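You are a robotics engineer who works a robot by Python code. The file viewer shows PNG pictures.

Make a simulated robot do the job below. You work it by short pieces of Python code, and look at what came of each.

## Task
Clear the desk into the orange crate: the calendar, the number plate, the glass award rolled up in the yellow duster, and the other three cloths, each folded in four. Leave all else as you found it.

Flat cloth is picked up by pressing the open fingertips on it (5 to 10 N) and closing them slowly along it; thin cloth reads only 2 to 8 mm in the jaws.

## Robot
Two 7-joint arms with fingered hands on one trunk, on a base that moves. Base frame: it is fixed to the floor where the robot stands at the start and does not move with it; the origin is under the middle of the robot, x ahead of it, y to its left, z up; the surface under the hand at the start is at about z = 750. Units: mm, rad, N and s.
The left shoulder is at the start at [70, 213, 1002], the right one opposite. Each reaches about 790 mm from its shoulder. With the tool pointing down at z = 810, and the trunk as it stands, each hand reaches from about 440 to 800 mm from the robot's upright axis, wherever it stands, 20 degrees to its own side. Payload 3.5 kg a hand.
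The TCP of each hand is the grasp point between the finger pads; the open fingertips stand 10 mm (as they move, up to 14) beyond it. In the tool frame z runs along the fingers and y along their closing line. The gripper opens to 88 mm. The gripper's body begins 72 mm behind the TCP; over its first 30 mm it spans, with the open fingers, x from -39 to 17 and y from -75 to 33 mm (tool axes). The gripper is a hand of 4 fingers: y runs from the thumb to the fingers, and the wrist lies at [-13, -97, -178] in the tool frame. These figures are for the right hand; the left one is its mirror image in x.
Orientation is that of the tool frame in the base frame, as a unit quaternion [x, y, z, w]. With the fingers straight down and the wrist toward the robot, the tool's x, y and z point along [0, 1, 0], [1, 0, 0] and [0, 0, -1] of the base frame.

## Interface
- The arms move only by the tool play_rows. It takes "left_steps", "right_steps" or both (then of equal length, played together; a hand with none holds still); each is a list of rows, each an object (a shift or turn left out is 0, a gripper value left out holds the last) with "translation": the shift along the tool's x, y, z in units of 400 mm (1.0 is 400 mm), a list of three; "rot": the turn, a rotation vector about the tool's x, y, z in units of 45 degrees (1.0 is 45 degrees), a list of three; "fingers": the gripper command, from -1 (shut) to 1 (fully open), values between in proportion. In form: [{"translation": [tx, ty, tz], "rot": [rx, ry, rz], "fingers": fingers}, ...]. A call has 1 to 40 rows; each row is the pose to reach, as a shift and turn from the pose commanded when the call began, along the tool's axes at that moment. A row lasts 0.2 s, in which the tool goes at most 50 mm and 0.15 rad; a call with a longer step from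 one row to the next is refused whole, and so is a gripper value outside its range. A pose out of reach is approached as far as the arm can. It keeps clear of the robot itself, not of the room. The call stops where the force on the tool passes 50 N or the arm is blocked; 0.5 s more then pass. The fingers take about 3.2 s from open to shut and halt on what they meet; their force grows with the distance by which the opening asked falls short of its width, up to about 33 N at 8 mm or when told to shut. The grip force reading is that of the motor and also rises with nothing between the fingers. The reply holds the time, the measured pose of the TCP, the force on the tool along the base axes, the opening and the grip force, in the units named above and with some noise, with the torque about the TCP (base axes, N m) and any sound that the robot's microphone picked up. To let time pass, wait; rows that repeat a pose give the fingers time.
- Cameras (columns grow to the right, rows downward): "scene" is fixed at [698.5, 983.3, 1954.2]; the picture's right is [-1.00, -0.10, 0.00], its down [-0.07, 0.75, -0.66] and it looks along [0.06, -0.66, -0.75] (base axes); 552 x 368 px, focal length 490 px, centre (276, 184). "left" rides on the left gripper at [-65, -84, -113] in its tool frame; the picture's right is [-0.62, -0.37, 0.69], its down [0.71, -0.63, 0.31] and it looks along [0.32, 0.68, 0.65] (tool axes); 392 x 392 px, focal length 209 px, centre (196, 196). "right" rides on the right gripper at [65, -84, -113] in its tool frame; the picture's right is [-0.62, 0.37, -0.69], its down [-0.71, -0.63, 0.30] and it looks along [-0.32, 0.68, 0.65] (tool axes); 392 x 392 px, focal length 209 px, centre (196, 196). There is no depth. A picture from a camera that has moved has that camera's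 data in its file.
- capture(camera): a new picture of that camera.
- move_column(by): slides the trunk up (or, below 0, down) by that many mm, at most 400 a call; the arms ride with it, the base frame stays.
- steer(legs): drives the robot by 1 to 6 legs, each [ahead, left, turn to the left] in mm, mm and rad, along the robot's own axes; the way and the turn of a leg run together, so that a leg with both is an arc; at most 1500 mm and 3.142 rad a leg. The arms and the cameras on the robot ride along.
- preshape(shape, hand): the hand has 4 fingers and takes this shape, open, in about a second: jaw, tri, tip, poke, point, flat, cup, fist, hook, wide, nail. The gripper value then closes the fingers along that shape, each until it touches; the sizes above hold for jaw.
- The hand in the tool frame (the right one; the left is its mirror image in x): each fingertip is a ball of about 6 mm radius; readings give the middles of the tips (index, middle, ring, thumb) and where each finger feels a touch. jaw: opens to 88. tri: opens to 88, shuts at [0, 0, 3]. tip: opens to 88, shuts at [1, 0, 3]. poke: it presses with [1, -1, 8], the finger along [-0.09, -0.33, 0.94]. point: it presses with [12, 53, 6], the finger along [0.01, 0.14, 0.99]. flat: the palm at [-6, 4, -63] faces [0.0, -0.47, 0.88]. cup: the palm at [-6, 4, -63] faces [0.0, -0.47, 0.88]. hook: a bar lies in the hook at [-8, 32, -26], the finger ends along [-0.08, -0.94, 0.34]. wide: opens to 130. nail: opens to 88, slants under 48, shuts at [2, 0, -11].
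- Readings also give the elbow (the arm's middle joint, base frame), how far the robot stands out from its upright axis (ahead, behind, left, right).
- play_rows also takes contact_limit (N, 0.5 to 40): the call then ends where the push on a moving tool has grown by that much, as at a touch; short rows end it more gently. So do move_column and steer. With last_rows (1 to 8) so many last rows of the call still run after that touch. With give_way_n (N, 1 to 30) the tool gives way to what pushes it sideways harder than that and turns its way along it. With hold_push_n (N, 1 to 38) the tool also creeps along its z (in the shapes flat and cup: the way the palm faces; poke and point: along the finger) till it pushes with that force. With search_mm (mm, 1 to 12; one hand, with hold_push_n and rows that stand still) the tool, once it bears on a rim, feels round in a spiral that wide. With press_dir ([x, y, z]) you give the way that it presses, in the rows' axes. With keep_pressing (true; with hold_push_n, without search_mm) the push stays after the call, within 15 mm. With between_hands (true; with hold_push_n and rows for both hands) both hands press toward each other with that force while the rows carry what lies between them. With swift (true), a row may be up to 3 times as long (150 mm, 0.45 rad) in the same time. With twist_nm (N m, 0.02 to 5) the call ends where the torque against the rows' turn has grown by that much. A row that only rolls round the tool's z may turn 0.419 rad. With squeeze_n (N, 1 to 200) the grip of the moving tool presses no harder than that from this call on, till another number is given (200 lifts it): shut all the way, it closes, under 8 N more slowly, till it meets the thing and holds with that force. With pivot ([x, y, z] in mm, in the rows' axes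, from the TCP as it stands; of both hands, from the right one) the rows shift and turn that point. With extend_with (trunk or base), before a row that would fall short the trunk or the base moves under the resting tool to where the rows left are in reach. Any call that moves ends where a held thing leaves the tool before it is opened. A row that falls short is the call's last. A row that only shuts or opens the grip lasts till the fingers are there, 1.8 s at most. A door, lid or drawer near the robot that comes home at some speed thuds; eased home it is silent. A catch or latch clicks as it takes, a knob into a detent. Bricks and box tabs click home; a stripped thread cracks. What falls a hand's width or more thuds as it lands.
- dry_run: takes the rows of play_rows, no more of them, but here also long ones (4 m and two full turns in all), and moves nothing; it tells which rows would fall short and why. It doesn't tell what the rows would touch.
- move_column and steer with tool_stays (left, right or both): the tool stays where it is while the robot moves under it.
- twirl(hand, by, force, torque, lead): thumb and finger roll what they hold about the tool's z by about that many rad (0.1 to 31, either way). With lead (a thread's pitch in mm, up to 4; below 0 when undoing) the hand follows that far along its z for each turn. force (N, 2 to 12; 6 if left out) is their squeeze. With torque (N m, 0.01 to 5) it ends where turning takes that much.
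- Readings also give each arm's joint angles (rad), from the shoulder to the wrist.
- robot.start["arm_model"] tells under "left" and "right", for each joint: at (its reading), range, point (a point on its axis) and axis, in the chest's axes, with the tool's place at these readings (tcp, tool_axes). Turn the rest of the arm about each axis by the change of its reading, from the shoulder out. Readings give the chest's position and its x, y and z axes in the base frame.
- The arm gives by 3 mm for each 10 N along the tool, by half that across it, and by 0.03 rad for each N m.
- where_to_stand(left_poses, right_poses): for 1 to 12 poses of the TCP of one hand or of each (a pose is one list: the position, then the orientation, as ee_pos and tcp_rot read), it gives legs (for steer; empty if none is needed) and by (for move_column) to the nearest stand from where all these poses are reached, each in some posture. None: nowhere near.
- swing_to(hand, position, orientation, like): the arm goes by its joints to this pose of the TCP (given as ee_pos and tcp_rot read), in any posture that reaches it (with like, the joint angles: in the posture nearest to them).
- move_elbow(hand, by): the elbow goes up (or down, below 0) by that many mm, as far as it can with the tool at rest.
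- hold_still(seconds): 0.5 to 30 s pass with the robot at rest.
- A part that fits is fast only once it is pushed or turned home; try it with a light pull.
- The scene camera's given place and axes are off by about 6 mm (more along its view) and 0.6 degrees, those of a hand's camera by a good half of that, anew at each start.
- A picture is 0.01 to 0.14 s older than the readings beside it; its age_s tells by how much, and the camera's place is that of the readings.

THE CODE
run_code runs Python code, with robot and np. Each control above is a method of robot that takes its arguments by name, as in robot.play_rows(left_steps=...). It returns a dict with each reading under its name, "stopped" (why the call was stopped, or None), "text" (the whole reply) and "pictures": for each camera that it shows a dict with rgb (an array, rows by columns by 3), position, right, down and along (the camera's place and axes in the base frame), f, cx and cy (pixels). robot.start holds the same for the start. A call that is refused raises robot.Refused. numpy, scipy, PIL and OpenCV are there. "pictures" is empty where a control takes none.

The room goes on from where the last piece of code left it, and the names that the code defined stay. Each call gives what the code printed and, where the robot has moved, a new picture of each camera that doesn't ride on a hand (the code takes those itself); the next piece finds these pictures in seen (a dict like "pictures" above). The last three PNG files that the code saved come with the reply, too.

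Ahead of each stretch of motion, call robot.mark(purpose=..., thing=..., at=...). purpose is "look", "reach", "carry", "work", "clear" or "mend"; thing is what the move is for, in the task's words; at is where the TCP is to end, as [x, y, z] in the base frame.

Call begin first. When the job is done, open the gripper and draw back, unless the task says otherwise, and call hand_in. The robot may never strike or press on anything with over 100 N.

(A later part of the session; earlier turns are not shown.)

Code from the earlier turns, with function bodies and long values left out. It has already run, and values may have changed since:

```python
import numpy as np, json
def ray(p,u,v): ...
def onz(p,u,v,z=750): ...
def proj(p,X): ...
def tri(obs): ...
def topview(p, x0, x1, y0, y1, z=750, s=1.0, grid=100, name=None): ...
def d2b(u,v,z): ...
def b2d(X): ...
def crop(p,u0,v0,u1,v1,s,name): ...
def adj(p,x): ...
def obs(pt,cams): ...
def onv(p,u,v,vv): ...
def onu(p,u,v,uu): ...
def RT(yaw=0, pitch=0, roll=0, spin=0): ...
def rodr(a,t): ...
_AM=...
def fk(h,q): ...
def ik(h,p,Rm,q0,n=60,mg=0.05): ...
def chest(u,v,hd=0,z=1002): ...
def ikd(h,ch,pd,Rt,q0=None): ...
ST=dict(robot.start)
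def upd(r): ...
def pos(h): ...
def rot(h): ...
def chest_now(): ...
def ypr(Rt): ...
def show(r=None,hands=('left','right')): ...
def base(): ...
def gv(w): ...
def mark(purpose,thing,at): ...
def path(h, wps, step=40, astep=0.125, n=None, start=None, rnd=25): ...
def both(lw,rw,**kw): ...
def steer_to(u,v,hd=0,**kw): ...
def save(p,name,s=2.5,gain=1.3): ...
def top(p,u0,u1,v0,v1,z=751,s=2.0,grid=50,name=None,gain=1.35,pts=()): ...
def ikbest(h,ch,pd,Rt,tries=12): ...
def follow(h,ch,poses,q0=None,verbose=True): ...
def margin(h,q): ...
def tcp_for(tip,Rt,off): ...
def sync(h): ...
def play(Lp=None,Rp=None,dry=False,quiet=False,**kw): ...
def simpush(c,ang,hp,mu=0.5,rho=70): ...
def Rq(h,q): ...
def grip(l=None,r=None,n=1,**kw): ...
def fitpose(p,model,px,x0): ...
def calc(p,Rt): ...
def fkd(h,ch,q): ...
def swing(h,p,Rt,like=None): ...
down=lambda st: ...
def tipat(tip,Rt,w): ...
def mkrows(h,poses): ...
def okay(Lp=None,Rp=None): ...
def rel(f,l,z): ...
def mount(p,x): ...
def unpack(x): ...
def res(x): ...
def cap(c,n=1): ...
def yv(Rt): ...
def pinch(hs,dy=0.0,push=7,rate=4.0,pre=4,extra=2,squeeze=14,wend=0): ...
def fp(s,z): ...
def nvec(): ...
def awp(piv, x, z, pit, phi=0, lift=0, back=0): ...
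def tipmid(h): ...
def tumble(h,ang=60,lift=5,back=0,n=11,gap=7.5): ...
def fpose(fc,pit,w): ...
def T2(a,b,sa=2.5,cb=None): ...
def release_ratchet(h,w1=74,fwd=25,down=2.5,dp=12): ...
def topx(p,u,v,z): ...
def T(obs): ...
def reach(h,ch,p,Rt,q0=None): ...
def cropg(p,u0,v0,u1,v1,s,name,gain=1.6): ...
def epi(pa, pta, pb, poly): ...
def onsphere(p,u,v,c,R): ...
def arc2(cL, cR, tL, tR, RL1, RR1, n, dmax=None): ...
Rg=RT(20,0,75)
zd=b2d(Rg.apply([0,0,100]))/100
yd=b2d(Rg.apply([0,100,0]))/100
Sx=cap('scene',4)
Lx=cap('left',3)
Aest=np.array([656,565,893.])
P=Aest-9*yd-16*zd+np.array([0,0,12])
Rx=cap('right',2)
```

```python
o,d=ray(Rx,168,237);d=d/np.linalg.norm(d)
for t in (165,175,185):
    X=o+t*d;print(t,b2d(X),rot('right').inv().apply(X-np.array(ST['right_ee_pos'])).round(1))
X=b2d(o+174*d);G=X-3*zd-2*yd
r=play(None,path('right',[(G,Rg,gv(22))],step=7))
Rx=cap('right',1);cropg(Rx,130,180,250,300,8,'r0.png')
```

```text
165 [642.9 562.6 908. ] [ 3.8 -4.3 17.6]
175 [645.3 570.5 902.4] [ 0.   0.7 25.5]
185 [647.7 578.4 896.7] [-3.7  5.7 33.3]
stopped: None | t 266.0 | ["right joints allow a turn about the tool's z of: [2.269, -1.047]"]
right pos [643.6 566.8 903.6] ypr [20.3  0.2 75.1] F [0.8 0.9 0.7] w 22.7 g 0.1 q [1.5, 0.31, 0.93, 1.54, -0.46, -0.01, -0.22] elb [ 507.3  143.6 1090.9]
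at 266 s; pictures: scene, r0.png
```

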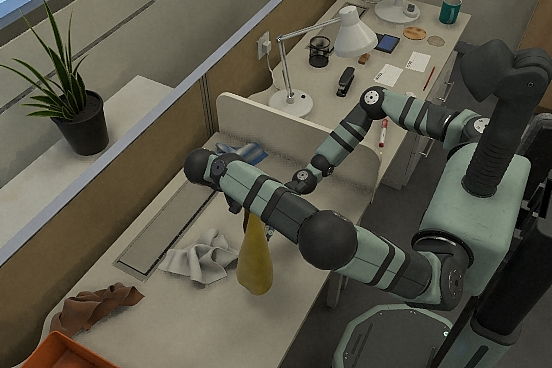

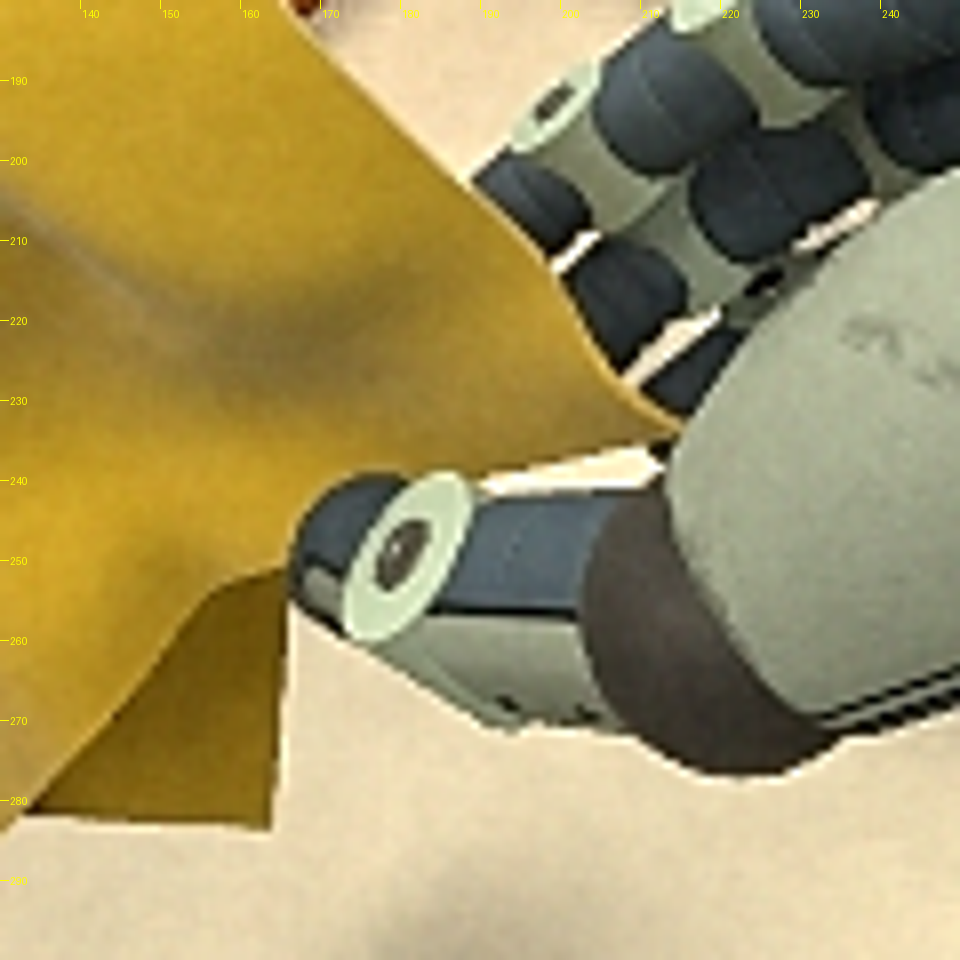

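```python
r=grip(r=-1,n=1,squeeze_n=12)
mark('mend','yellow duster',(640,422,1050))
Lp,Rp=arc2(pos('left'),pos('right'),(640,632,1050),(640,420,1050),RT(0,0,-12),RT(0,0,12),15,dmax=15)
print(okay(Lp,Rp))
r=play(Lp,Rp)
Lx=cap('left',2);Sx=cap('scene',4);Rx=cap('right',2)
save(Lx,'l.png');cropg(Sx,200,130,360,300,6,'s.png');save(Rx,'r.png')
```

```text
stopped: None | t 268.3 | ["right joints allow a turn about the tool's z of: [2.269, -1.047]"]
right pos [643.7 566.6 903.7] ypr [20.1  0.3 75.1] F [0.9 0.9 0.7] w 0.0 g 12.3 q [1.5, 0.31, 0.93, 1.54, -0.46, -0.01, -0.22] elb [ 507.3  143.6 1090.9]
[[4.8, 4.2, 4.1], [-8.9, -2.1, 3.0], [-23.2, -0.9, 0.3], [-0.2, -2.8, 3.1]] None [-0.08, 0.06, 0.1]
dry 15 every row is in reach
left fingertips at the last pose, as now bent (base frame): [[839.0, 323.0, 1046.0], [836.0, 341.0, 1045.0], [843.0, 353.0, 1045.0], [834.0, 330.0, 1047.0]]
right fingertips at the last pose, as now bent (base frame): [[759.0, 141.0, 1047.0], [748.0, 130.0, 1045.0], [743.0, 117.0, 1045.0], [751.0, 139.0, 1047.0]]
True
stopped: None | t 272.5 | ["left joints allow a turn about the tool's z of: [4.014, -2.094]", "right joints allow a turn about the tool's z of: [1.047, -4.363]"]
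left pos [ 639.3  632.  1050.2] ypr [ -0.4   0.3 -12.1] F [-0.2 -0.3 -0.4] w 0.0 g 14.1 q [2.67, 0.86, 0.74, 2.11, 0.86, -0.08, -0.31] elb [ 334.4  848.  1301.9]
right pos [ 639.2  420.5 1049.5] ypr [ 0.  -0.1 11.9] F [0.4 0.7 0. ] w 0.0 g 12.0 q [2.57, 0.19, 0.92, 1.96, 0.75, -0.08, 0.27] elb [ 394.7  178.4 1365.9]
at 273 s; pictures: scene, l.png, s.png, r.png
```

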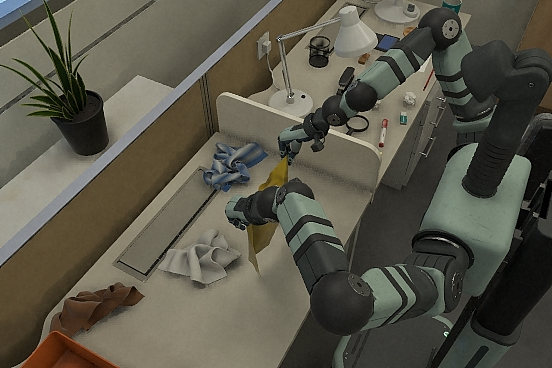

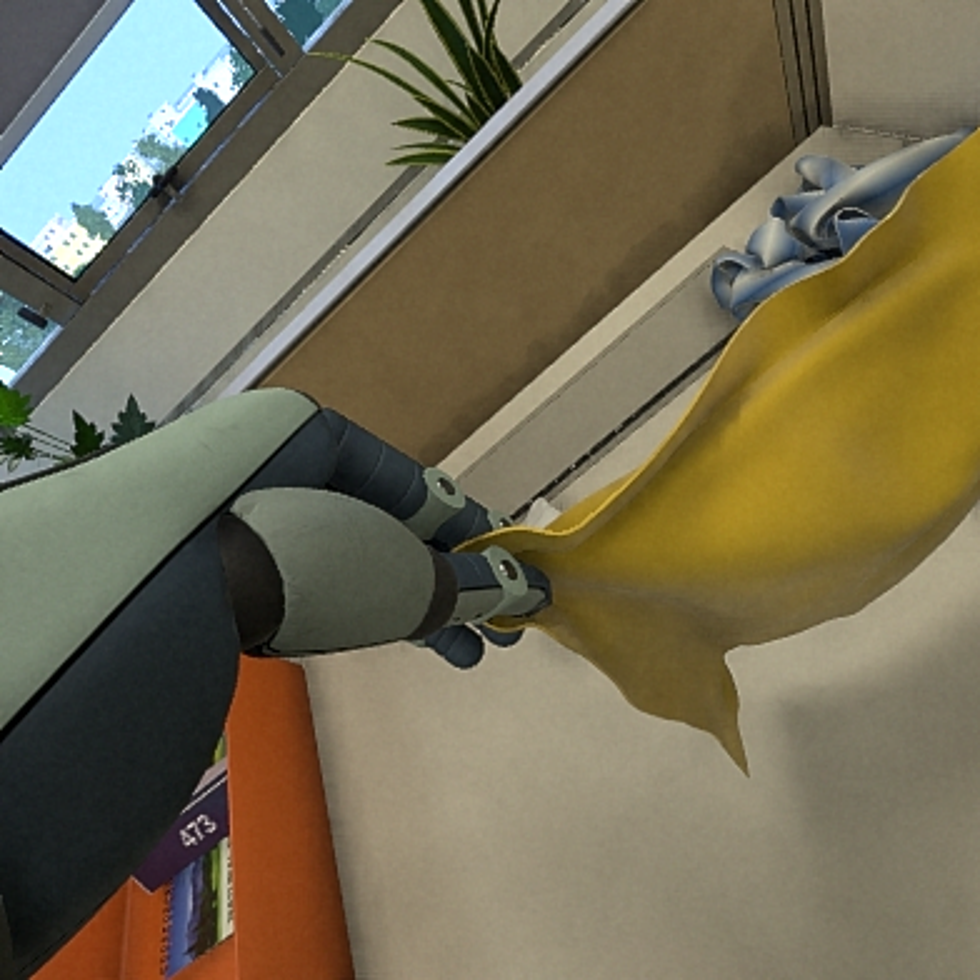

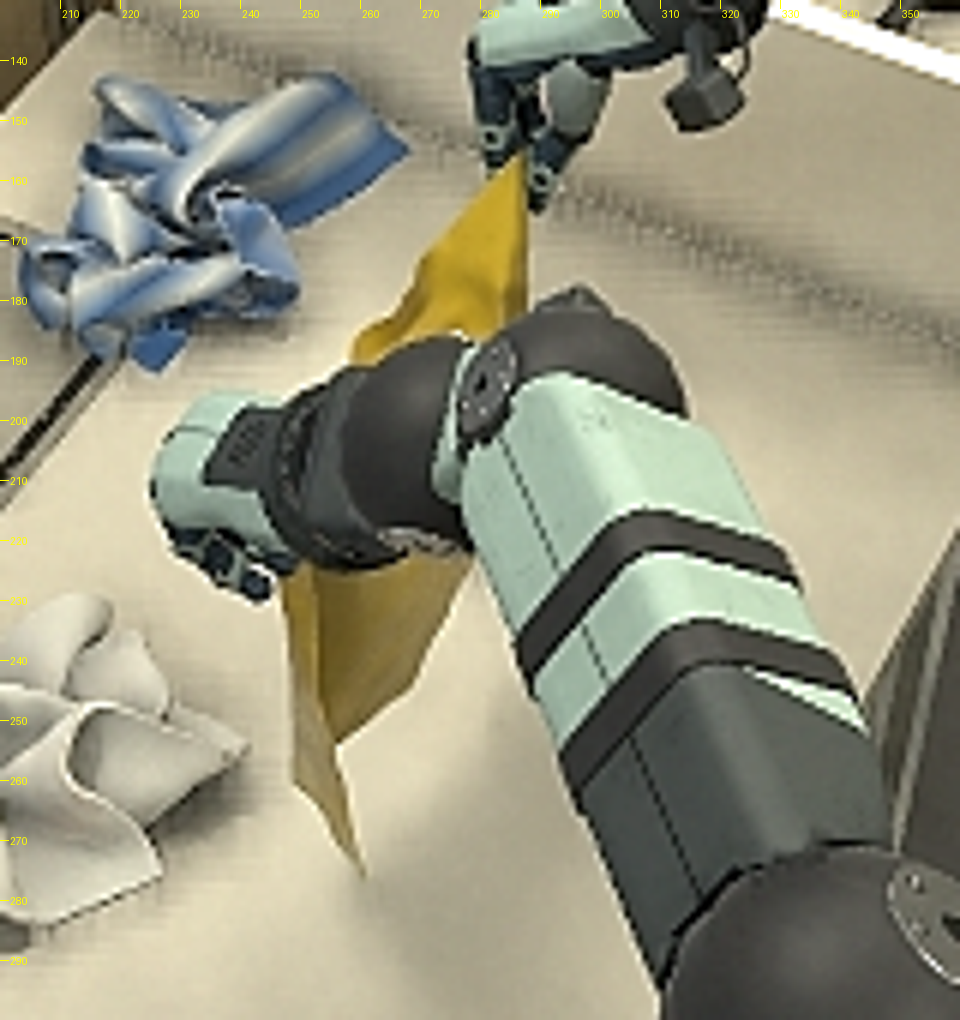

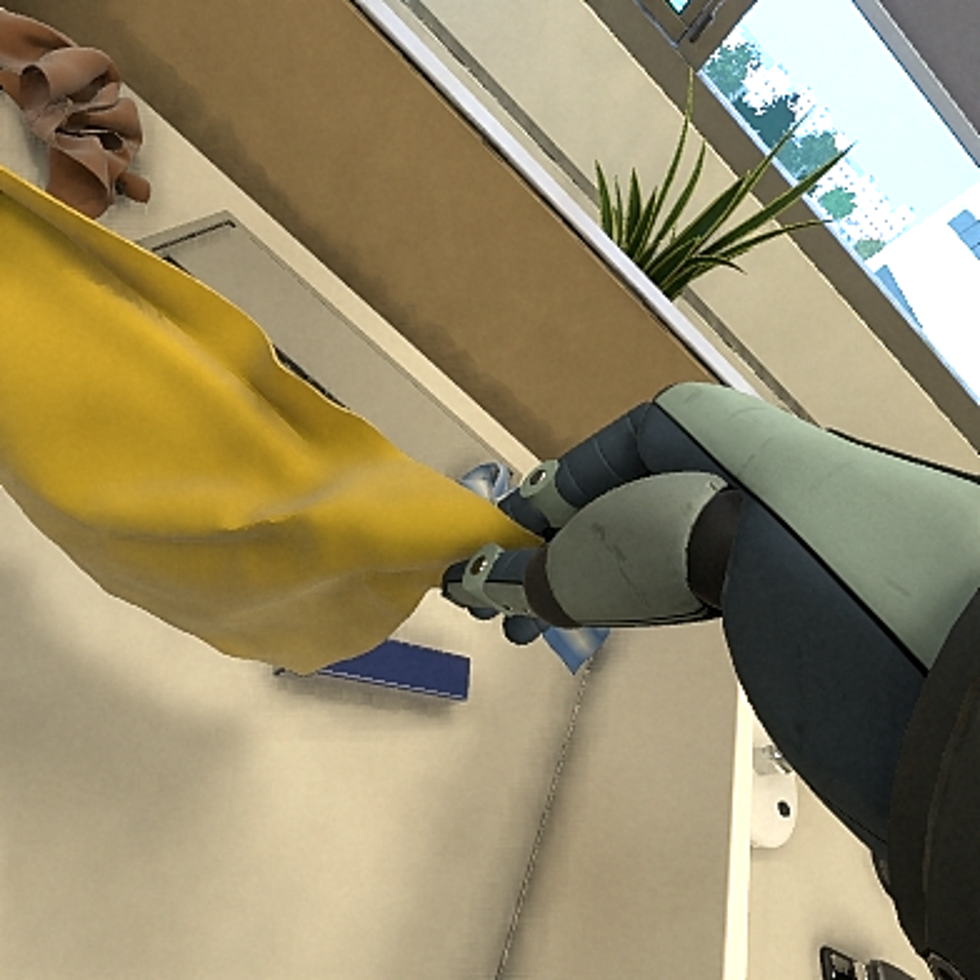

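```python
print([k for k in ST if 'stand' in k or 'out' in k or 'extent' in k], {k:ST[k] for k in ST if 'reach' in k or 'base' in k or 'out' in k})
for bu,cz in ((20,1128),(20,1050),(60,1128)):
    ch=chest(bu,740,0,cz);print(bu,cz)
    qr=None;ql=None
    for p,Rt in [((720,717,1020),RT(0,15)),((452,717,752),RT(0,45)),((452,717,752),RT(0,60)),((580,717,800),RT(0,-15)),((677,717,760),RT(45)),((510,717,790),RT(45,20)),((703,345,765),RT(20))]: qr=reach('right',ch,p,Rt,qr)
    for p,Rt in [((720,939,1020),RT(0,15)),((452,939,752),RT(0,45)),((452,939,752),RT(0,60)),((580,939,800),RT(0,-15)),((677,939,760),RT(-45)),((510,939,790),RT(-45,20))]: ql=reach('left',ch,p,Rt,ql)
print(ST['text'][-900:] if 'text' in ST else r['text'][-900:])
```

```text
['stands out', "right joints allow a turn about the tool's z of", "left joints allow a turn about the tool's z of"] {'stands out': [520.0, 260.0, 500.0, 310.0], "right joints allow a turn about the tool's z of": [1.047, -4.363], "left joints allow a turn about the tool's z of": [4.014, -2.094]}
20 1128
right [ 720  717 1020] err 0.1 0.0 [2.14, -0.13, 0.63, 1.07, 0.63, -0.07, -0.16] margin 0.27 j2
right [452 717 752] err 39.9 16.3 [1.49, -0.35, 0.47, 1.71, 1.42, 1.26, 1.02] margin 0.05 j2
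right [452 717 752] err 22.2 7.8 [1.35, -0.17, 0.37, 1.71, -0.08, 1.96, -0.47] margin 0.05 j6
right [580 717 800] err 0.2 0.0 [1.21, 0.1, 2.04, 1.01, 1.4, 0.8, -0.91] margin 0.07 j5
right [677 717 760] err 0.3 0.1 [1.31, -0.09, 1.62, 0.22, 0.76, -0.19, -2.05] margin 0.19 j4
right [510 717 790] err 0.0 0.0 [0.44, 0.53, 2.45, 1.87, 0.63, 0.6, -2.24] margin 0.12 j3
right [703 345 765] err 15.1 0.8 [1.26, 0.41, 0.7, 0.08, -0.01, -0.79, -1.04] margin 0.05 j4
left [ 720  939 1020] err 0.0 0.0 [2.17, 0.4, 0.73, 1.31, 0.58, 0.07, -0.56] margin 0.80 j2
left [452 939 752] err 0.2 0.1 [1.49, -0.11, -0.13, 2.02, -0.27, 1.96, -0.11] margin 0.05 j6
left [452 939 752] err 30.0 9.5 [1.47, -0.1, -0.13, 1.91, -0.27, 1.96, -0.12] margin 0.05 j6
left [580 939 800] err 0.1 0.0 [2.03, 0.13, 0.19, 1.53, 0.2, -0.12, -0.14] margin 0.54 j2
left [677 939 760] err 0.0 0.0 [1.56, 0.24, 0.18, 0.71, -0.42, -0.47, -0.79] margin 0.64 j2
left [510 939 790] err 0.0 0.0 [1.9, 0.53, -0.08, 1.81, -0.88, 0.19, -1.39] margin 0.59 j5
20 1050
right [ 720  717 1020] err 0.2 0.0 [2.25, -0.15, 0.64, 0.96, 0.68, -0.26, -0.22] margin 0.25 j2
right [452 717 752] err 36.5 18.6 [1.86, -0.35, 0.6, 2.05, 1.42, 1.06, 1.1] margin 0.05 j2
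right [452 717 752] err 60.1 28.1 [1.78, -0.35, 0.51, 1.95, 1.42, 1.25, 1.07] margin 0.05 j2
right [580 717 800] err 0.0 0.0 [2.18, -0.25, 0.37, 1.42, 0.33, -0.36, 0.2] margin 0.15 j2
right [677 717 760] err 0.1 0.0 [1.8, -0.1, 0.18, 0.9, -0.25, -0.37, -0.53] margin 0.30 j2
right [510 717 790] err 0.1 0.0 [2.15, 0.06, 0.16, 2.03, -0.59, 0.55, -0.95] margin 0.46 j2
right [703 345 765] err 0.3 0.1 [1.52, 0.48, 0.18, 0.31, -0.44, -0.73, -0.5] margin 0.27 j4
left [ 720  939 1020] err 0.0 0.0 [2.28, 0.35, 0.74, 1.21, 0.66, -0.1, -0.58] margin 0.68 j1
left [452 939 752] err 0.6 0.3 [1.76, 0.0, 0.0, 2.29, 0.0, 1.96, -0.0] margin 0.05 j6
left [452 939 752] err 34.0 9.9 [1.78, -0.09, -0.08, 2.22, -0.15, 1.96, -0.04] margin 0.05 j6
left [580 939 800] err 0.0 0.0 [2.26, 0.02, 0.03, 1.62, 0.03, -0.26, -0.02] margin 0.42 j2
left [677 939 760] err 0.2 0.0 [1.81, 0.21, 0.02, 0.93, -0.52, -0.45, -0.67] margin 0.62 j2
left [510 939 790] err 0.0 0.0 [2.19, 0.45, -0.23, 1.98, -0.89, 0.15, -1.29] margin 0.54 j4
60 1128
right [ 720  717 1020] err 0.1 0.0 [2.25, -0.08, 0.68, 1.34, 0.67, 0.04, -0.07] margin 0.32 j2
right [452 717 752] err 49.0 21.9 [1.53, -0.35, 0.49, 1.84, 1.42, 1.24, 1.05] margin 0.05 j2
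right [452 717 752] err 39.7 12.4 [1.4, -0.18, 0.33, 1.84, -0.16, 1.96, -0.51] margin 0.05 j6
right [580 717 800] err 25.6 3.8 [0.86, 0.05, 2.52, 1.21, 1.42, 1.26, -1.16] margin 0.05 j3
right [677 717 760] err 0.0 0.0 [1.05, 0.18, 2.19, 0.86, 0.9, 0.41, -2.22] margin 0.37 j3
right [510 717 790] err 0.1 0.0 [0.45, 0.67, 2.27, 2.03, 0.48, 0.64, -2.16] margin 0.29 j3
right [703 345 765] err 0.2 0.1 [1.27, 0.55, 1.84, 0.24, 0.86, -0.26, -2.25] margin 0.21 j4
left [ 720  939 1020] err 0.0 0.0 [2.26, 0.48, 0.72, 1.54, 0.62, 0.17, -0.5] margin 0.71 j1
left [452 939 752] err 15.9 4.4 [1.52, 0.07, 0.09, 2.13, 0.17, 1.96, 0.06] margin 0.05 j6
left [452 939 752] err 49.7 13.8 [1.53, 0.06, 0.08, 2.04, 0.17, 1.96, 0.07] margin 0.05 j6
left [580 939 800] err 0.0 0.0 [2.11, -0.11, -0.12, 1.73, -0.14, -0.0, 0.09] margin 0.29 j2
left [677 939 760] err 0.2 0.0 [1.7, 0.12, -0.21, 1.02, -0.69, -0.16, -0.6] margin 0.53 j2
left [510 939 790] err 0.0 0.0 [1.85, 0.32, -0.36, 1.92, -1.25, 0.35, -1.43] margin 0.22 j5
_joint angles: [2.67, 0.864, 0.738, 2.11, 0.857, -0.077, -0.314]
left_elbow: [639.1, 649.9, 1301.9]
right_ee_pos: [752.7, 137.3, 1049.5]
right_tcp_rot: [0.829, 0.549, 0.086, -0.058]
right_force: [0.7, 0.5, 0.0]
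right_moment: [-0.05, 0.07, -0.03]
right_gripper_width: 0.0
right_grasp_force: 12.0
right_shape: jaw
right_fingertips: [[5.1, 5.5, 3.6], [-8.9, -2.1, 3.0], [-23.2, -0.9, 0.3], [-0.8, -2.7, 2.5]]
right_joint angles: [2.573, 0.188, 0.92, 1.965, 0.749, -0.084, 0.271]
right_elbow: [433.0, 10.0, 1365.9]
left joints allow a turn about the tool's z of: [4.014, -2.094]
right joints allow a turn about the tool's z of: [1.047, -4.363]
trunk travel left (down, up): [-692.0, 148.0]
robot x, y, heading: [305.9, 330.0, -0.399]
stands out: [520.0, 260.0, 500.0, 310.0]
chest position: [308.3, 330.7, 1127.9]
chest axes: [[0.9204, -0.3911, -0.0027], [0.3911, 0.9204, -0.001], [0.0029, -0.0002, 1.0]]
at 273 s; pictures: none, as the robot has not moved
```

```python
def bestm(h,ch,p,Rt,q0):
    q,e,a=ikd(h,ch,p,Rt,np.array(q0));m=_AM[h]['rg'];mg=np.minimum(q-m[:,0],m[:,1]-q)
    return (mg.min() if e<2 and a<1.5 else -max(e,a)/100),q
q0=[1.8,0.5,0.6,1.8,0.5,0.6,-0.3]
for bu in (-60,0,60):
  for cz in (850,930,1010,1100):
    ch=chest(bu,828,0,cz);out=[]
    for p,Rt in [((452,939,752),RT(0,45)),((452,939,752),RT(-35,45)),((452,885,752),RT(-45,45)),((452,828,752),RT(-20,45)),((590,939,790),RT(-20,-15)),((677,939,760),RT(-45)),((720,939,1020),RT(0,20))]:
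        m,q=bestm('left',ch,p,Rt,q0);out.append('%.2f'%m)
    print(bu,cz,out)
```

```text
-60 850 ['0.05', '0.23', '0.32', '0.25', '0.32', '-0.23', '-0.46']
-60 930 ['0.23', '0.34', '0.43', '0.33', '0.43', '-0.19', '-0.19']
-60 1010 ['0.32', '0.17', '0.31', '0.18', '0.46', '-0.23', '0.20']
-60 1100 ['0.31', '0.05', '0.14', '0.08', '0.43', '-0.38', '0.39']
0 850 ['-0.28', '-0.07', '0.09', '0.05', '0.56', '0.59', '0.16']
0 930 ['-0.05', '0.11', '0.19', '0.15', '0.62', '0.62', '0.40']
0 1010 ['0.10', '0.06', '0.15', '0.26', '0.62', '0.61', '0.54']
0 1100 ['0.10', '0.05', '0.06', '0.06', '0.59', '0.54', '0.59']
60 850 ['-0.58', '-0.40', '-0.29', '-0.38', '0.52', '0.70', '0.43']
60 930 ['-0.50', '-0.22', '-0.11', '-0.13', '0.66', '0.77', '0.50']
60 1010 ['-0.12', '0.08', '0.11', '0.09', '0.74', '0.74', '0.59']
60 1100 ['-0.17', '0.06', '0.07', '0.09', '0.69', '0.69', '0.70']
at 273 s; pictures: none, as the robot has not moved
```

```python
ch=chest(0,600,0,1000)
ql=np.array(ST['left_joint angles']);qr=np.array(ST['right_joint angles'])
for p in [(485,809,922),(440,760,880),(440,711,800),(560,711,785),(677,711,778)]: ql=reach('left',ch,p,RT(0,0,-12 if p[0]<600 else -30),ql)
for p in [(485,597,922),(440,540,880),(440,489,800),(560,489,785),(677,489,775),(703,345,765)]: qr=reach('right',ch,p,RT(0,0,12) if p[0]<700 else RT(20,8),qr)
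ch=chest(0,600,0,1128)
ql=np.array(ST['left_joint angles']);qr=np.array(ST['right_joint angles'])
for p in [(485,809,1050),(440,760,1020),(440,711,930)]: ql=reach('left',ch,p,RT(0,0,-12),ql)
for p in [(485,597,1050),(440,540,1020),(440,489,930)]: qr=reach('right',ch,p,RT(0,0,12),qr)
```

```text
left [485 809 922] err 0.0 0.0 [2.66, 0.86, 0.73, 2.1, 0.85, -0.08, -0.32] margin 0.31 j1
left [440 760 880] err 0.0 0.0 [2.6, 0.78, 0.78, 2.34, 0.84, 0.11, -0.06] margin 0.18 j4
left [440 711 800] err 0.0 0.0 [2.33, 0.55, 0.78, 2.33, 0.75, 0.41, 0.09] margin 0.18 j4
left [560 711 785] err 0.0 0.0 [2.13, 0.47, 0.78, 1.82, 0.6, 0.21, -0.21] margin 0.69 j4
left [677 711 778] err 0.1 0.0 [1.83, 0.44, 0.85, 1.19, 0.28, -0.17, -0.36] margin 0.84 j2
right [485 597 922] err 0.0 0.0 [2.56, 0.18, 0.92, 1.95, 0.74, -0.08, 0.27] margin 0.41 j1
right [440 540 880] err 0.3 0.0 [2.58, 0.35, 0.85, 2.26, 0.74, 0.11, 0.3] margin 0.25 j4
right [440 489 800] err 0.0 0.0 [2.4, 0.48, 0.68, 2.33, 0.64, 0.4, 0.12] margin 0.18 j4
right [560 489 785] err 0.0 0.0 [2.19, 0.41, 0.68, 1.83, 0.52, 0.19, -0.16] margin 0.69 j4
right [677 489 775] err 0.1 0.0 [1.95, 0.22, 0.67, 1.17, 0.44, -0.13, -0.31] margin 0.62 j2
right [703 345 765] err 0.2 0.0 [1.9, 0.44, 0.47, 1.04, 0.06, -0.27, -0.84] margin 0.85 j2
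left [ 485  809 1050] err 0.0 0.0 [2.66, 0.86, 0.73, 2.1, 0.85, -0.08, -0.32] margin 0.31 j1
left [ 440  760 1020] err 0.0 0.0 [2.63, 0.78, 0.79, 2.33, 0.86, 0.07, -0.06] margin 0.19 j4
left [440 711 930] err 0.0 0.0 [2.33, 0.55, 0.78, 2.33, 0.75, 0.41, 0.09] margin 0.18 j4
right [ 485  597 1050] err 0.0 0.0 [2.56, 0.18, 0.92, 1.95, 0.74, -0.08, 0.27] margin 0.41 j1
right [ 440  540 1020] err 0.2 0.0 [2.61, 0.36, 0.86, 2.25, 0.75, 0.07, 0.29] margin 0.26 j4
right [440 489 930] err 0.0 0.0 [2.4, 0.48, 0.68, 2.34, 0.65, 0.4, 0.12] margin 0.18 j4
at 273 s; pictures: none, as the robot has not moved
```

```python
mark('carry','yellow duster',(440,711,800))
r=steer_to(0,600,0);print(base())
Lp,Rp=both([((440,711,1000),RT(0,0,-12),None),((440,711,930),RT(0,0,-12),None)],[((440,490,1000),RT(0,0,12),None),((440,490,930),RT(0,0,12),None)])
print(np.round([np.linalg.norm(a[0]-b[0]) for a,b in zip(Lp,Rp)]),okay(Lp,Rp))
Lx=cap('left',1);Rx=cap('right',1);save(Lx,'l.png');save(Rx,'r.png')
```

```text
stopped: None | t 274.9 | []
left pos [ 481.8  806.9 1049.8] ypr [ -0.5   0.3 -12.1] F [-0.1 -0.4 -0.7] w 0.0 g 14.1 q [2.67, 0.86, 0.74, 2.11, 0.86, -0.08, -0.32] elb [ 177.1 1023.7 1301.8]
right pos [ 481.4  595.7 1049.8] ypr [ 0.  -0.1 11.9] F [0.6 0.3 0. ] w 0.0 g 12.2 q [2.57, 0.19, 0.92, 1.96, 0.75, -0.08, 0.27] elb [ 237.   352.4 1366.2]
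chest [  -3.5  600.2 1127.8] hd -0.0 [228.5, 557.2, -0.401] [-691.0, 149.0]
chest [  -3.5  600.2 1127.8] hd -0.0 [228.5, 557.2, -0.401] [-691.0, 149.0]
None
dry 7 every row is in reach
left fingertips at the last pose, as now bent (base frame): [[687.0, 474.0, 926.0], [683.0, 492.0, 926.0], [690.0, 504.0, 925.0], [682.0, 481.0, 927.0]]
right fingertips at the last pose, as now bent (base frame): [[603.0, 282.0, 927.0], [592.0, 272.0, 925.0], [587.0, 259.0, 925.0], [595.0, 280.0, 927.0]]
[212. 214. 216. 219. 221. 221. 221.] True
at 275 s; pictures: scene, l.png, r.png
```

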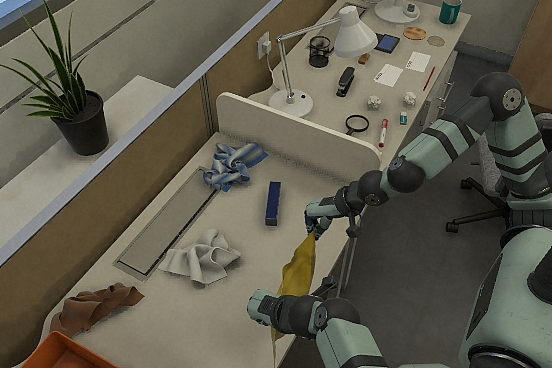

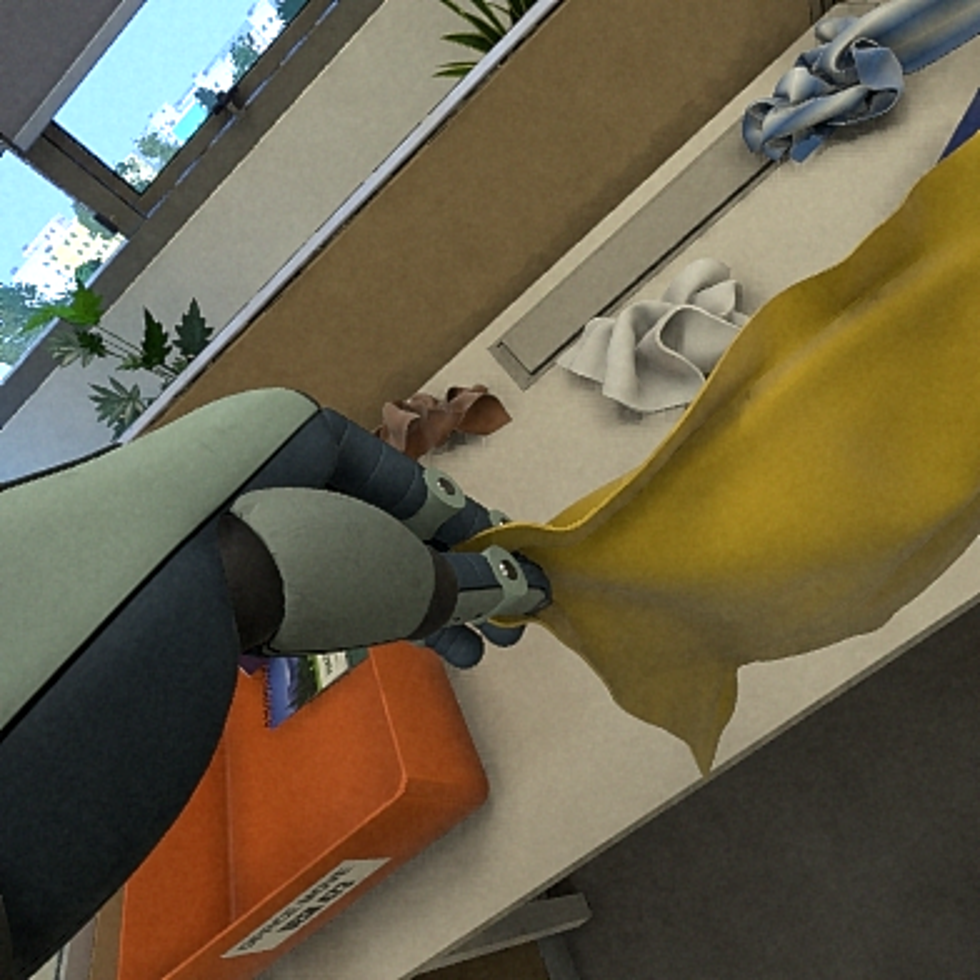

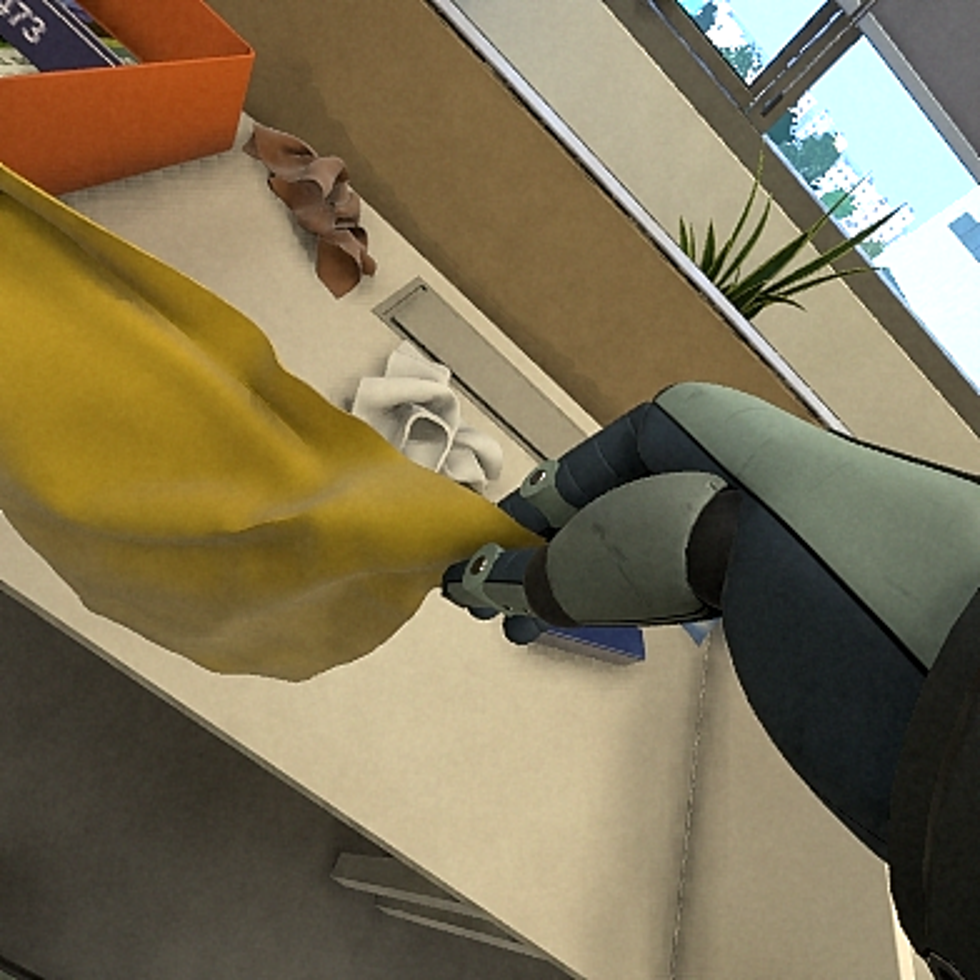

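```python
Lp,Rp=both([((430,711,1025),RT(0,0,-12),None),((430,711,935),RT(0,0,-12),None)],[((430,490,1025),RT(0,0,12),None),((430,490,935),RT(0,0,12),None)],step=30)
if okay(Lp,Rp):
    r=play(Lp,Rp)
    r=upd(robot.move_column(by=-128));show(r)
    mark('work','yellow duster',(672,711,778))
    Lp,Rp=both([((470,711,795),RT(0,0,-12),None),((672,711,778),RT(0,0,-25),None)],[((470,490,795),RT(0,0,12),None),((672,490,775),RT(0,0,12),None)],step=22)
    print(len(Lp),okay(Lp,Rp))
    r=play(Lp,Rp)
Lx=cap('left',2);Rx=cap('right',2);Sx=cap('scene',3);save(Lx,'l.png');save(Rx,'r.png');top(Sx,400,800,380,820,z=751,s=2.2,name='s.png')
```

```text
dry 9 every row is in reach
left fingertips at the last pose, as now bent (base frame): [[678.0, 478.0, 931.0], [674.0, 496.0, 931.0], [681.0, 508.0, 930.0], [673.0, 484.0, 932.0]]
right fingertips at the last pose, as now bent (base frame): [[594.0, 286.0, 932.0], [582.0, 276.0, 930.0], [578.0, 263.0, 930.0], [585.0, 283.0, 932.0]]
stopped: None | t 280.9 | ["left joints allow a turn about the tool's z of: [3.665, -3.665]", "right joints allow a turn about the tool's z of: [3.665, -3.665]"]
left pos [430.8 711.5 934.6] ypr [  0.1  -0.1 -11.9] F [-0.4 -0.2 -0.6] w 0.0 g 13.9 q [2.37, 0.55, 0.78, 2.37, 0.77, 0.4, 0.13] elb [ 261.3  948.5 1301. ]
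right pos [430.4 489.7 934.7] ypr [-0.2 -0.1 12.2] F [ 0.6  0.7 -0.1] w 0.0 g 12.0 q [2.43, 0.48, 0.7, 2.37, 0.67, 0.39, 0.16] elb [ 256.3  266.4 1319. ]
stopped: None | t 283.0 | []
left pos [430.2 711.5 807.9] ypr [  0.1  -0.1 -11.9] F [-0.3 -0.4 -0.2] w 0.0 g 14.0 q [2.37, 0.56, 0.79, 2.37, 0.78, 0.4, 0.13] elb [ 260.8  949.5 1172.9]
right pos [430.2 490.1 807.9] ypr [-0.2 -0.1 12.2] F [0.3 0.7 0. ] w 0.0 g 12.3 q [2.43, 0.48, 0.7, 2.37, 0.67, 0.39, 0.16] elb [ 256.3  266.4 1190.9]
dry 13 every row is in reach
left fingertips at the last pose, as now bent (base frame): [[900.0, 382.0, 777.0], [896.0, 400.0, 773.0], [903.0, 412.0, 769.0], [895.0, 389.0, 777.0]]
right fingertips at the last pose, as now bent (base frame): [[817.0, 192.0, 772.0], [805.0, 182.0, 770.0], [801.0, 169.0, 770.0], [808.0, 189.0, 772.0]]
13 True
stopped: None | t 286.1 | ["left joints allow a turn about the tool's z of: [1.047, -1.047]", "right joints allow a turn about the tool's z of: [0.873, -1.047]"]
left pos [672.9 710.7 778.9] ypr [  0.1   0.1 -24.9] F [-0.3 -0.3 -0.3] w 0.0 g 14.3 q [1.89, 0.4, 0.8, 1.23, 0.33, -0.13, -0.35] elb [ 335.8  908.3 1068.9]
right pos [672.5 491.2 775.3] ypr [ 0.3 -0.1 11.9] F [0.5 0.6 0.1] w 0.0 g 11.8 q [1.98, 0.21, 0.64, 1.2, 0.41, -0.13, -0.28] elb [ 340.7  341.3 1094.9]
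at 286 s; pictures: scene, l.png, r.png, s.png
```

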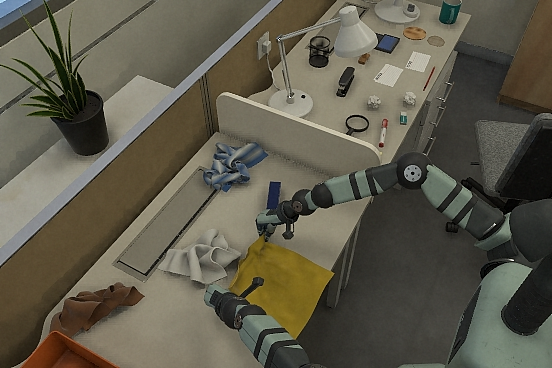

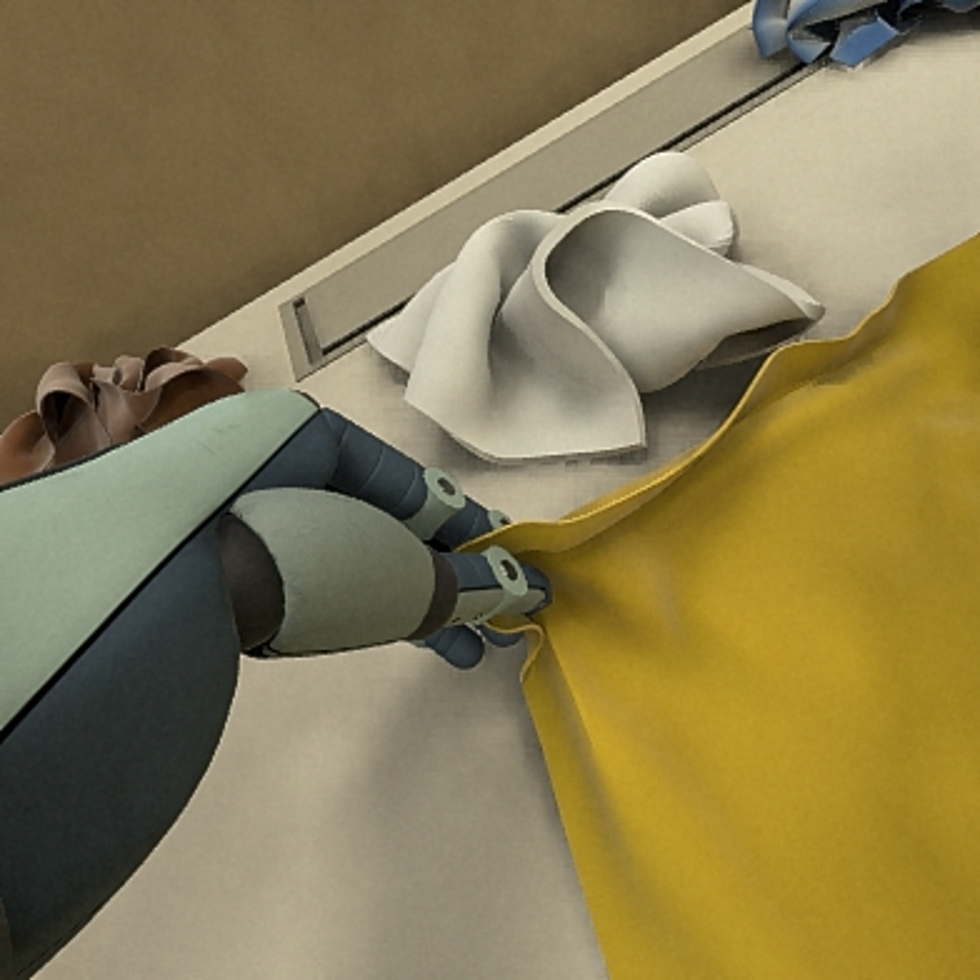

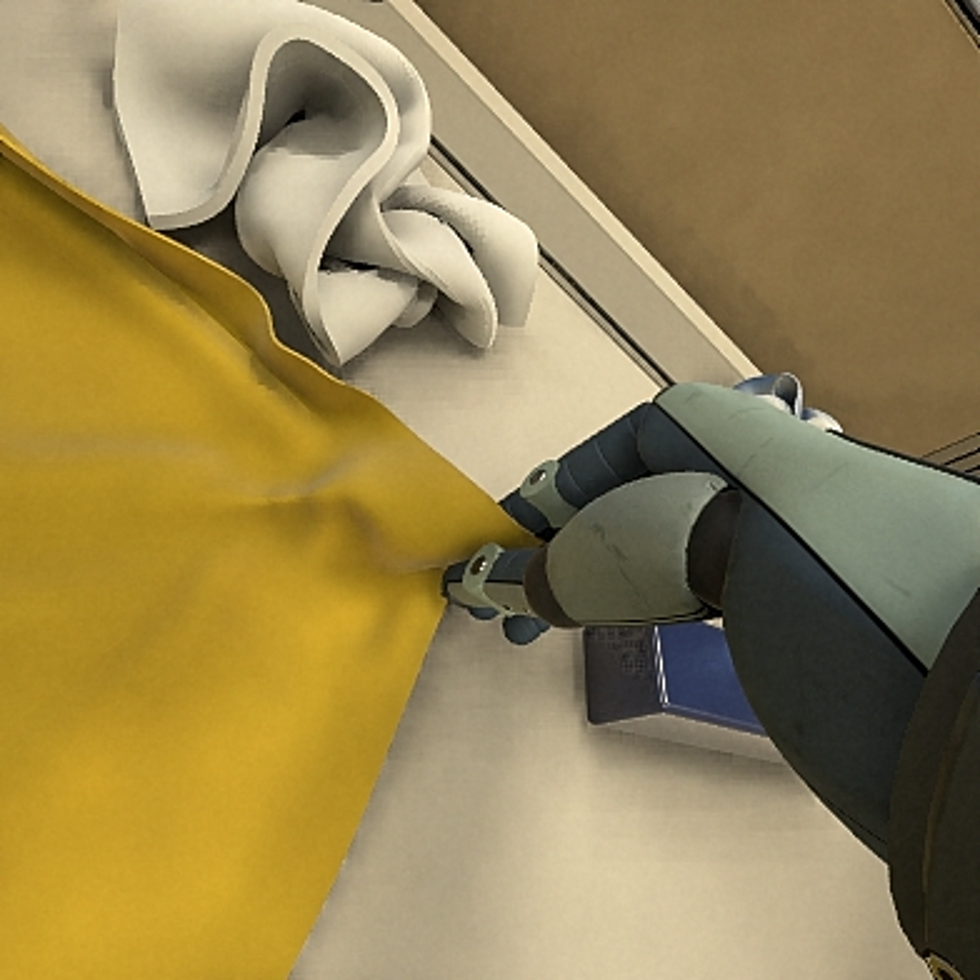

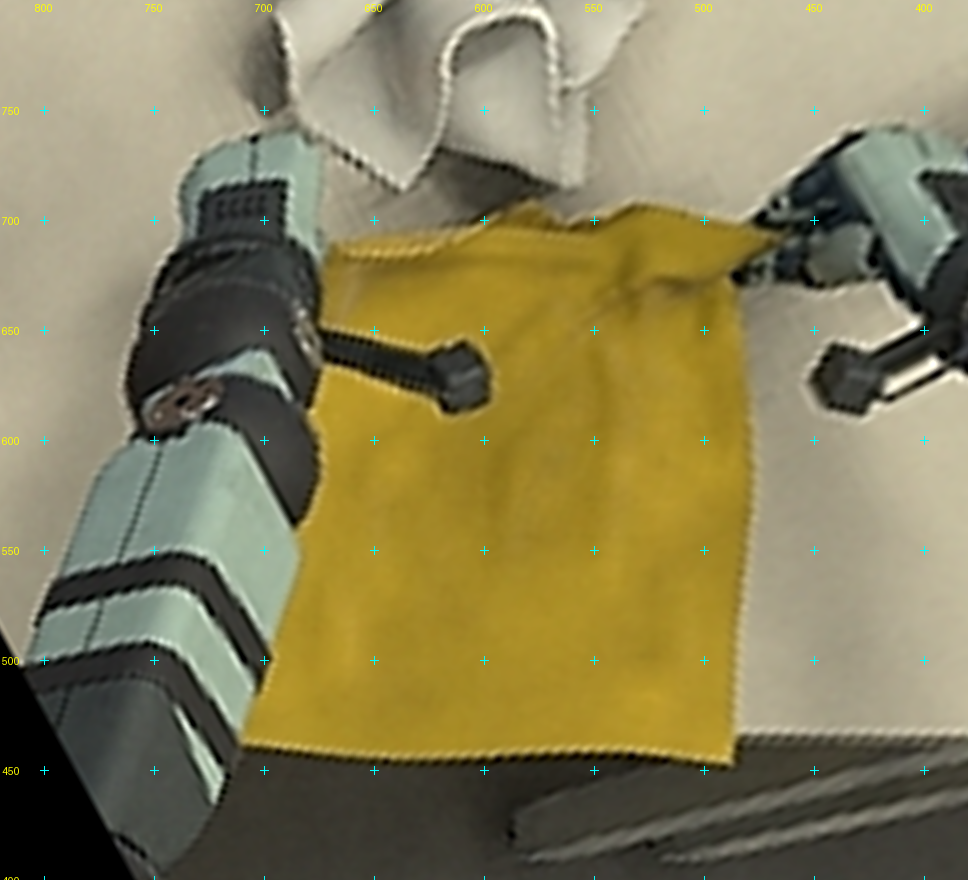

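```python
Sx=cap('scene',6)
top(Sx,640,780,240,450,z=784,s=5,grid=20,name='s.png')
top(Rx,620,780,340,500,z=784,s=5,grid=20,name='r.png')
```

```text
at 286 s; pictures: s.png, r.png
```

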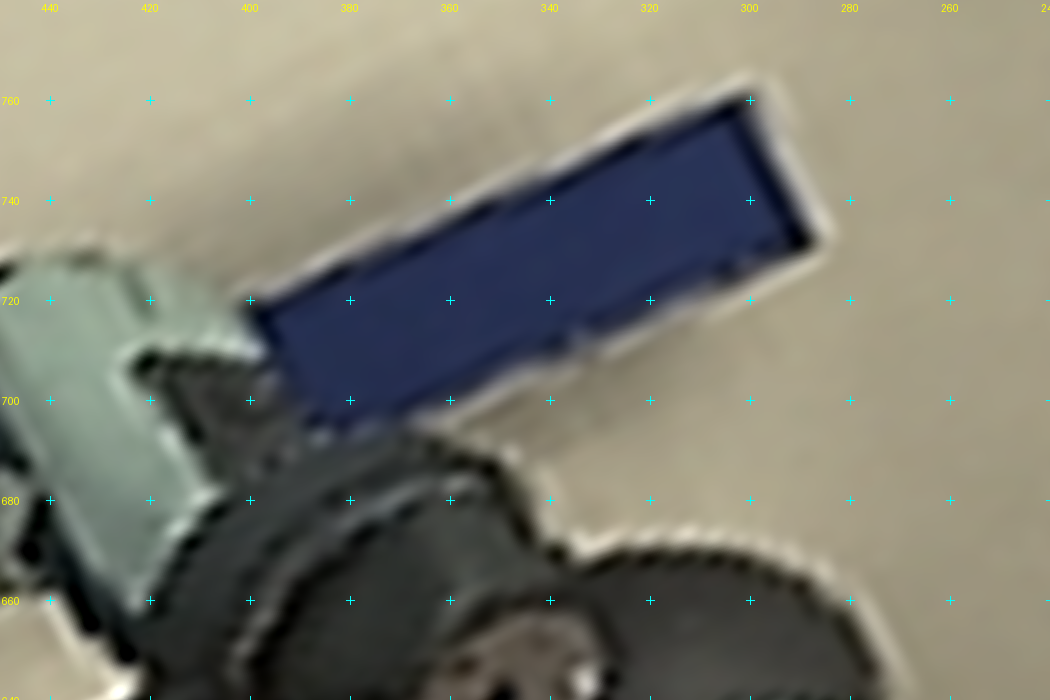

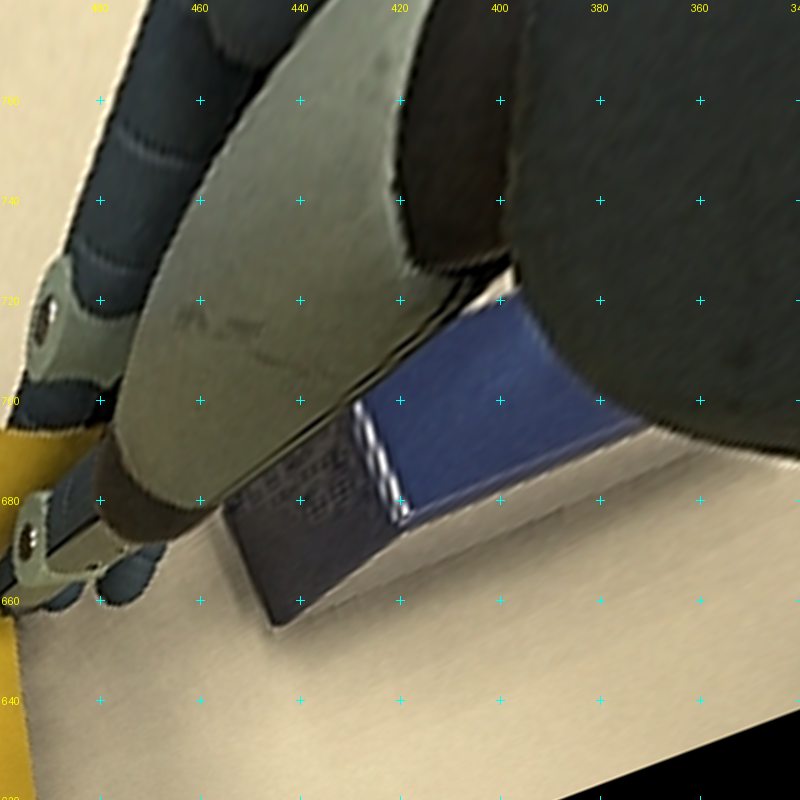

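```python
Ra=RT(23,5);xa=b2d(Ra.apply([100,0,0]))/100
Ga=np.array([718,359.5,766.])+4*xa
mark('reach','glass award',Ga)
p0=pos('right');R0=rot('right')
Rp=[(p0,R0,gv(22))]*2+path('right',[((680,478,805),RT(5,2,8),gv(40),15),(Ga+[-3,8,62],Ra,gv(62),30),(Ga+[0,0,35],Ra,gv(62),15)])
print(len(Rp),okay(None,Rp))
r=play(None,Rp)
Lx=cap('left',2);Rx=cap('right',2);Sx=cap('scene',3);save(Lx,'l.png')
ft=[b2d(np.array(ST['right_ee_pos'])+rot('right').apply(x)) for x in ST['right_fingertips']];print(np.round(ft))
top(Rx,620,800,260,500,z=784,s=4,grid=20,name='r.png',pts=[(p[0],p[1]) for p in ft]);top(Sx,400,800,280,820,z=751,s=2,name='s.png')
```

```text
Traceback (most recent call last):
  File "code122", line 5, in <module>
    Rp=[(p0,R0,gv(22))]*2+path('right',[((680,478,805),RT(5,2,8),gv(40),15),(Ga+[-3,8,62],Ra,gv(62),30),(Ga+[0,0,35],Ra,gv(62),15)])
                                                       ~~^^^^^^^
ValueError: setting an array element with a sequence.
at 286 s; pictures: none, as the robot has not moved
```

```python
import dis
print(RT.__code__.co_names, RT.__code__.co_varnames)
dis.dis(RT)
import types
used=set()
for k,f in list(globals().items()):
    if isinstance(f,types.FunctionType) and f.__globals__ is globals():
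        def names(c):
            s=set(c.co_names)
            for x in c.co_consts:
                if isinstance(x,types.CodeType): s|=names(x)
            return s
        used|={n for n in names(f.__code__) if n in globals() and not callable(globals()[n])}
print(sorted(used))
```

```text
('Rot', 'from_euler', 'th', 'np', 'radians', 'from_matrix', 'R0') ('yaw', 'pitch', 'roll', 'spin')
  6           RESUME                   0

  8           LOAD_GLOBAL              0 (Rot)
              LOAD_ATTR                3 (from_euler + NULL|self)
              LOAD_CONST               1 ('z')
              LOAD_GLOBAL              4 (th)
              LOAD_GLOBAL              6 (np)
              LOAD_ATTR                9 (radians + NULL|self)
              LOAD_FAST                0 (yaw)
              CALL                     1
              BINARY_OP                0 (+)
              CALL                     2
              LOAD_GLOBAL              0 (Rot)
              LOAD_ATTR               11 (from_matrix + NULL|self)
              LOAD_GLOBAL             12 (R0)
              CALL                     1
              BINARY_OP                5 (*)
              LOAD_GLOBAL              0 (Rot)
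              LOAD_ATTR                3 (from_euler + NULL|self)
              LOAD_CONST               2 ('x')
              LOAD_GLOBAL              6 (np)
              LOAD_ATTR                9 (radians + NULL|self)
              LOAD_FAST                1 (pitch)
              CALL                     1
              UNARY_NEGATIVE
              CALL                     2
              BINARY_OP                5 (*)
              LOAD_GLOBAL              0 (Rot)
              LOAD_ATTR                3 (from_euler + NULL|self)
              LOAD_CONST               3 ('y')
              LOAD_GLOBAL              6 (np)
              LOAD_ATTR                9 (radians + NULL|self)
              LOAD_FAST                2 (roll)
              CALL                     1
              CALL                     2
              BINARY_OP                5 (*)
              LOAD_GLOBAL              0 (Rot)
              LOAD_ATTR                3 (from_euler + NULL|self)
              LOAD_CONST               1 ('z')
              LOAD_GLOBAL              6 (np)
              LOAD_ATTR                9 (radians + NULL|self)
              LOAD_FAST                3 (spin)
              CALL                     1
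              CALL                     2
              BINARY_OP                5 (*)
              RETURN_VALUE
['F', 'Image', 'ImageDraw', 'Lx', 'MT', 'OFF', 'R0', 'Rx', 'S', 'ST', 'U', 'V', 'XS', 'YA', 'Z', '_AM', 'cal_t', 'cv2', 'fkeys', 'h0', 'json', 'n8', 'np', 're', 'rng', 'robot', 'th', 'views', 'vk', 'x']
at 286 s; pictures: none, as the robot has not moved
```

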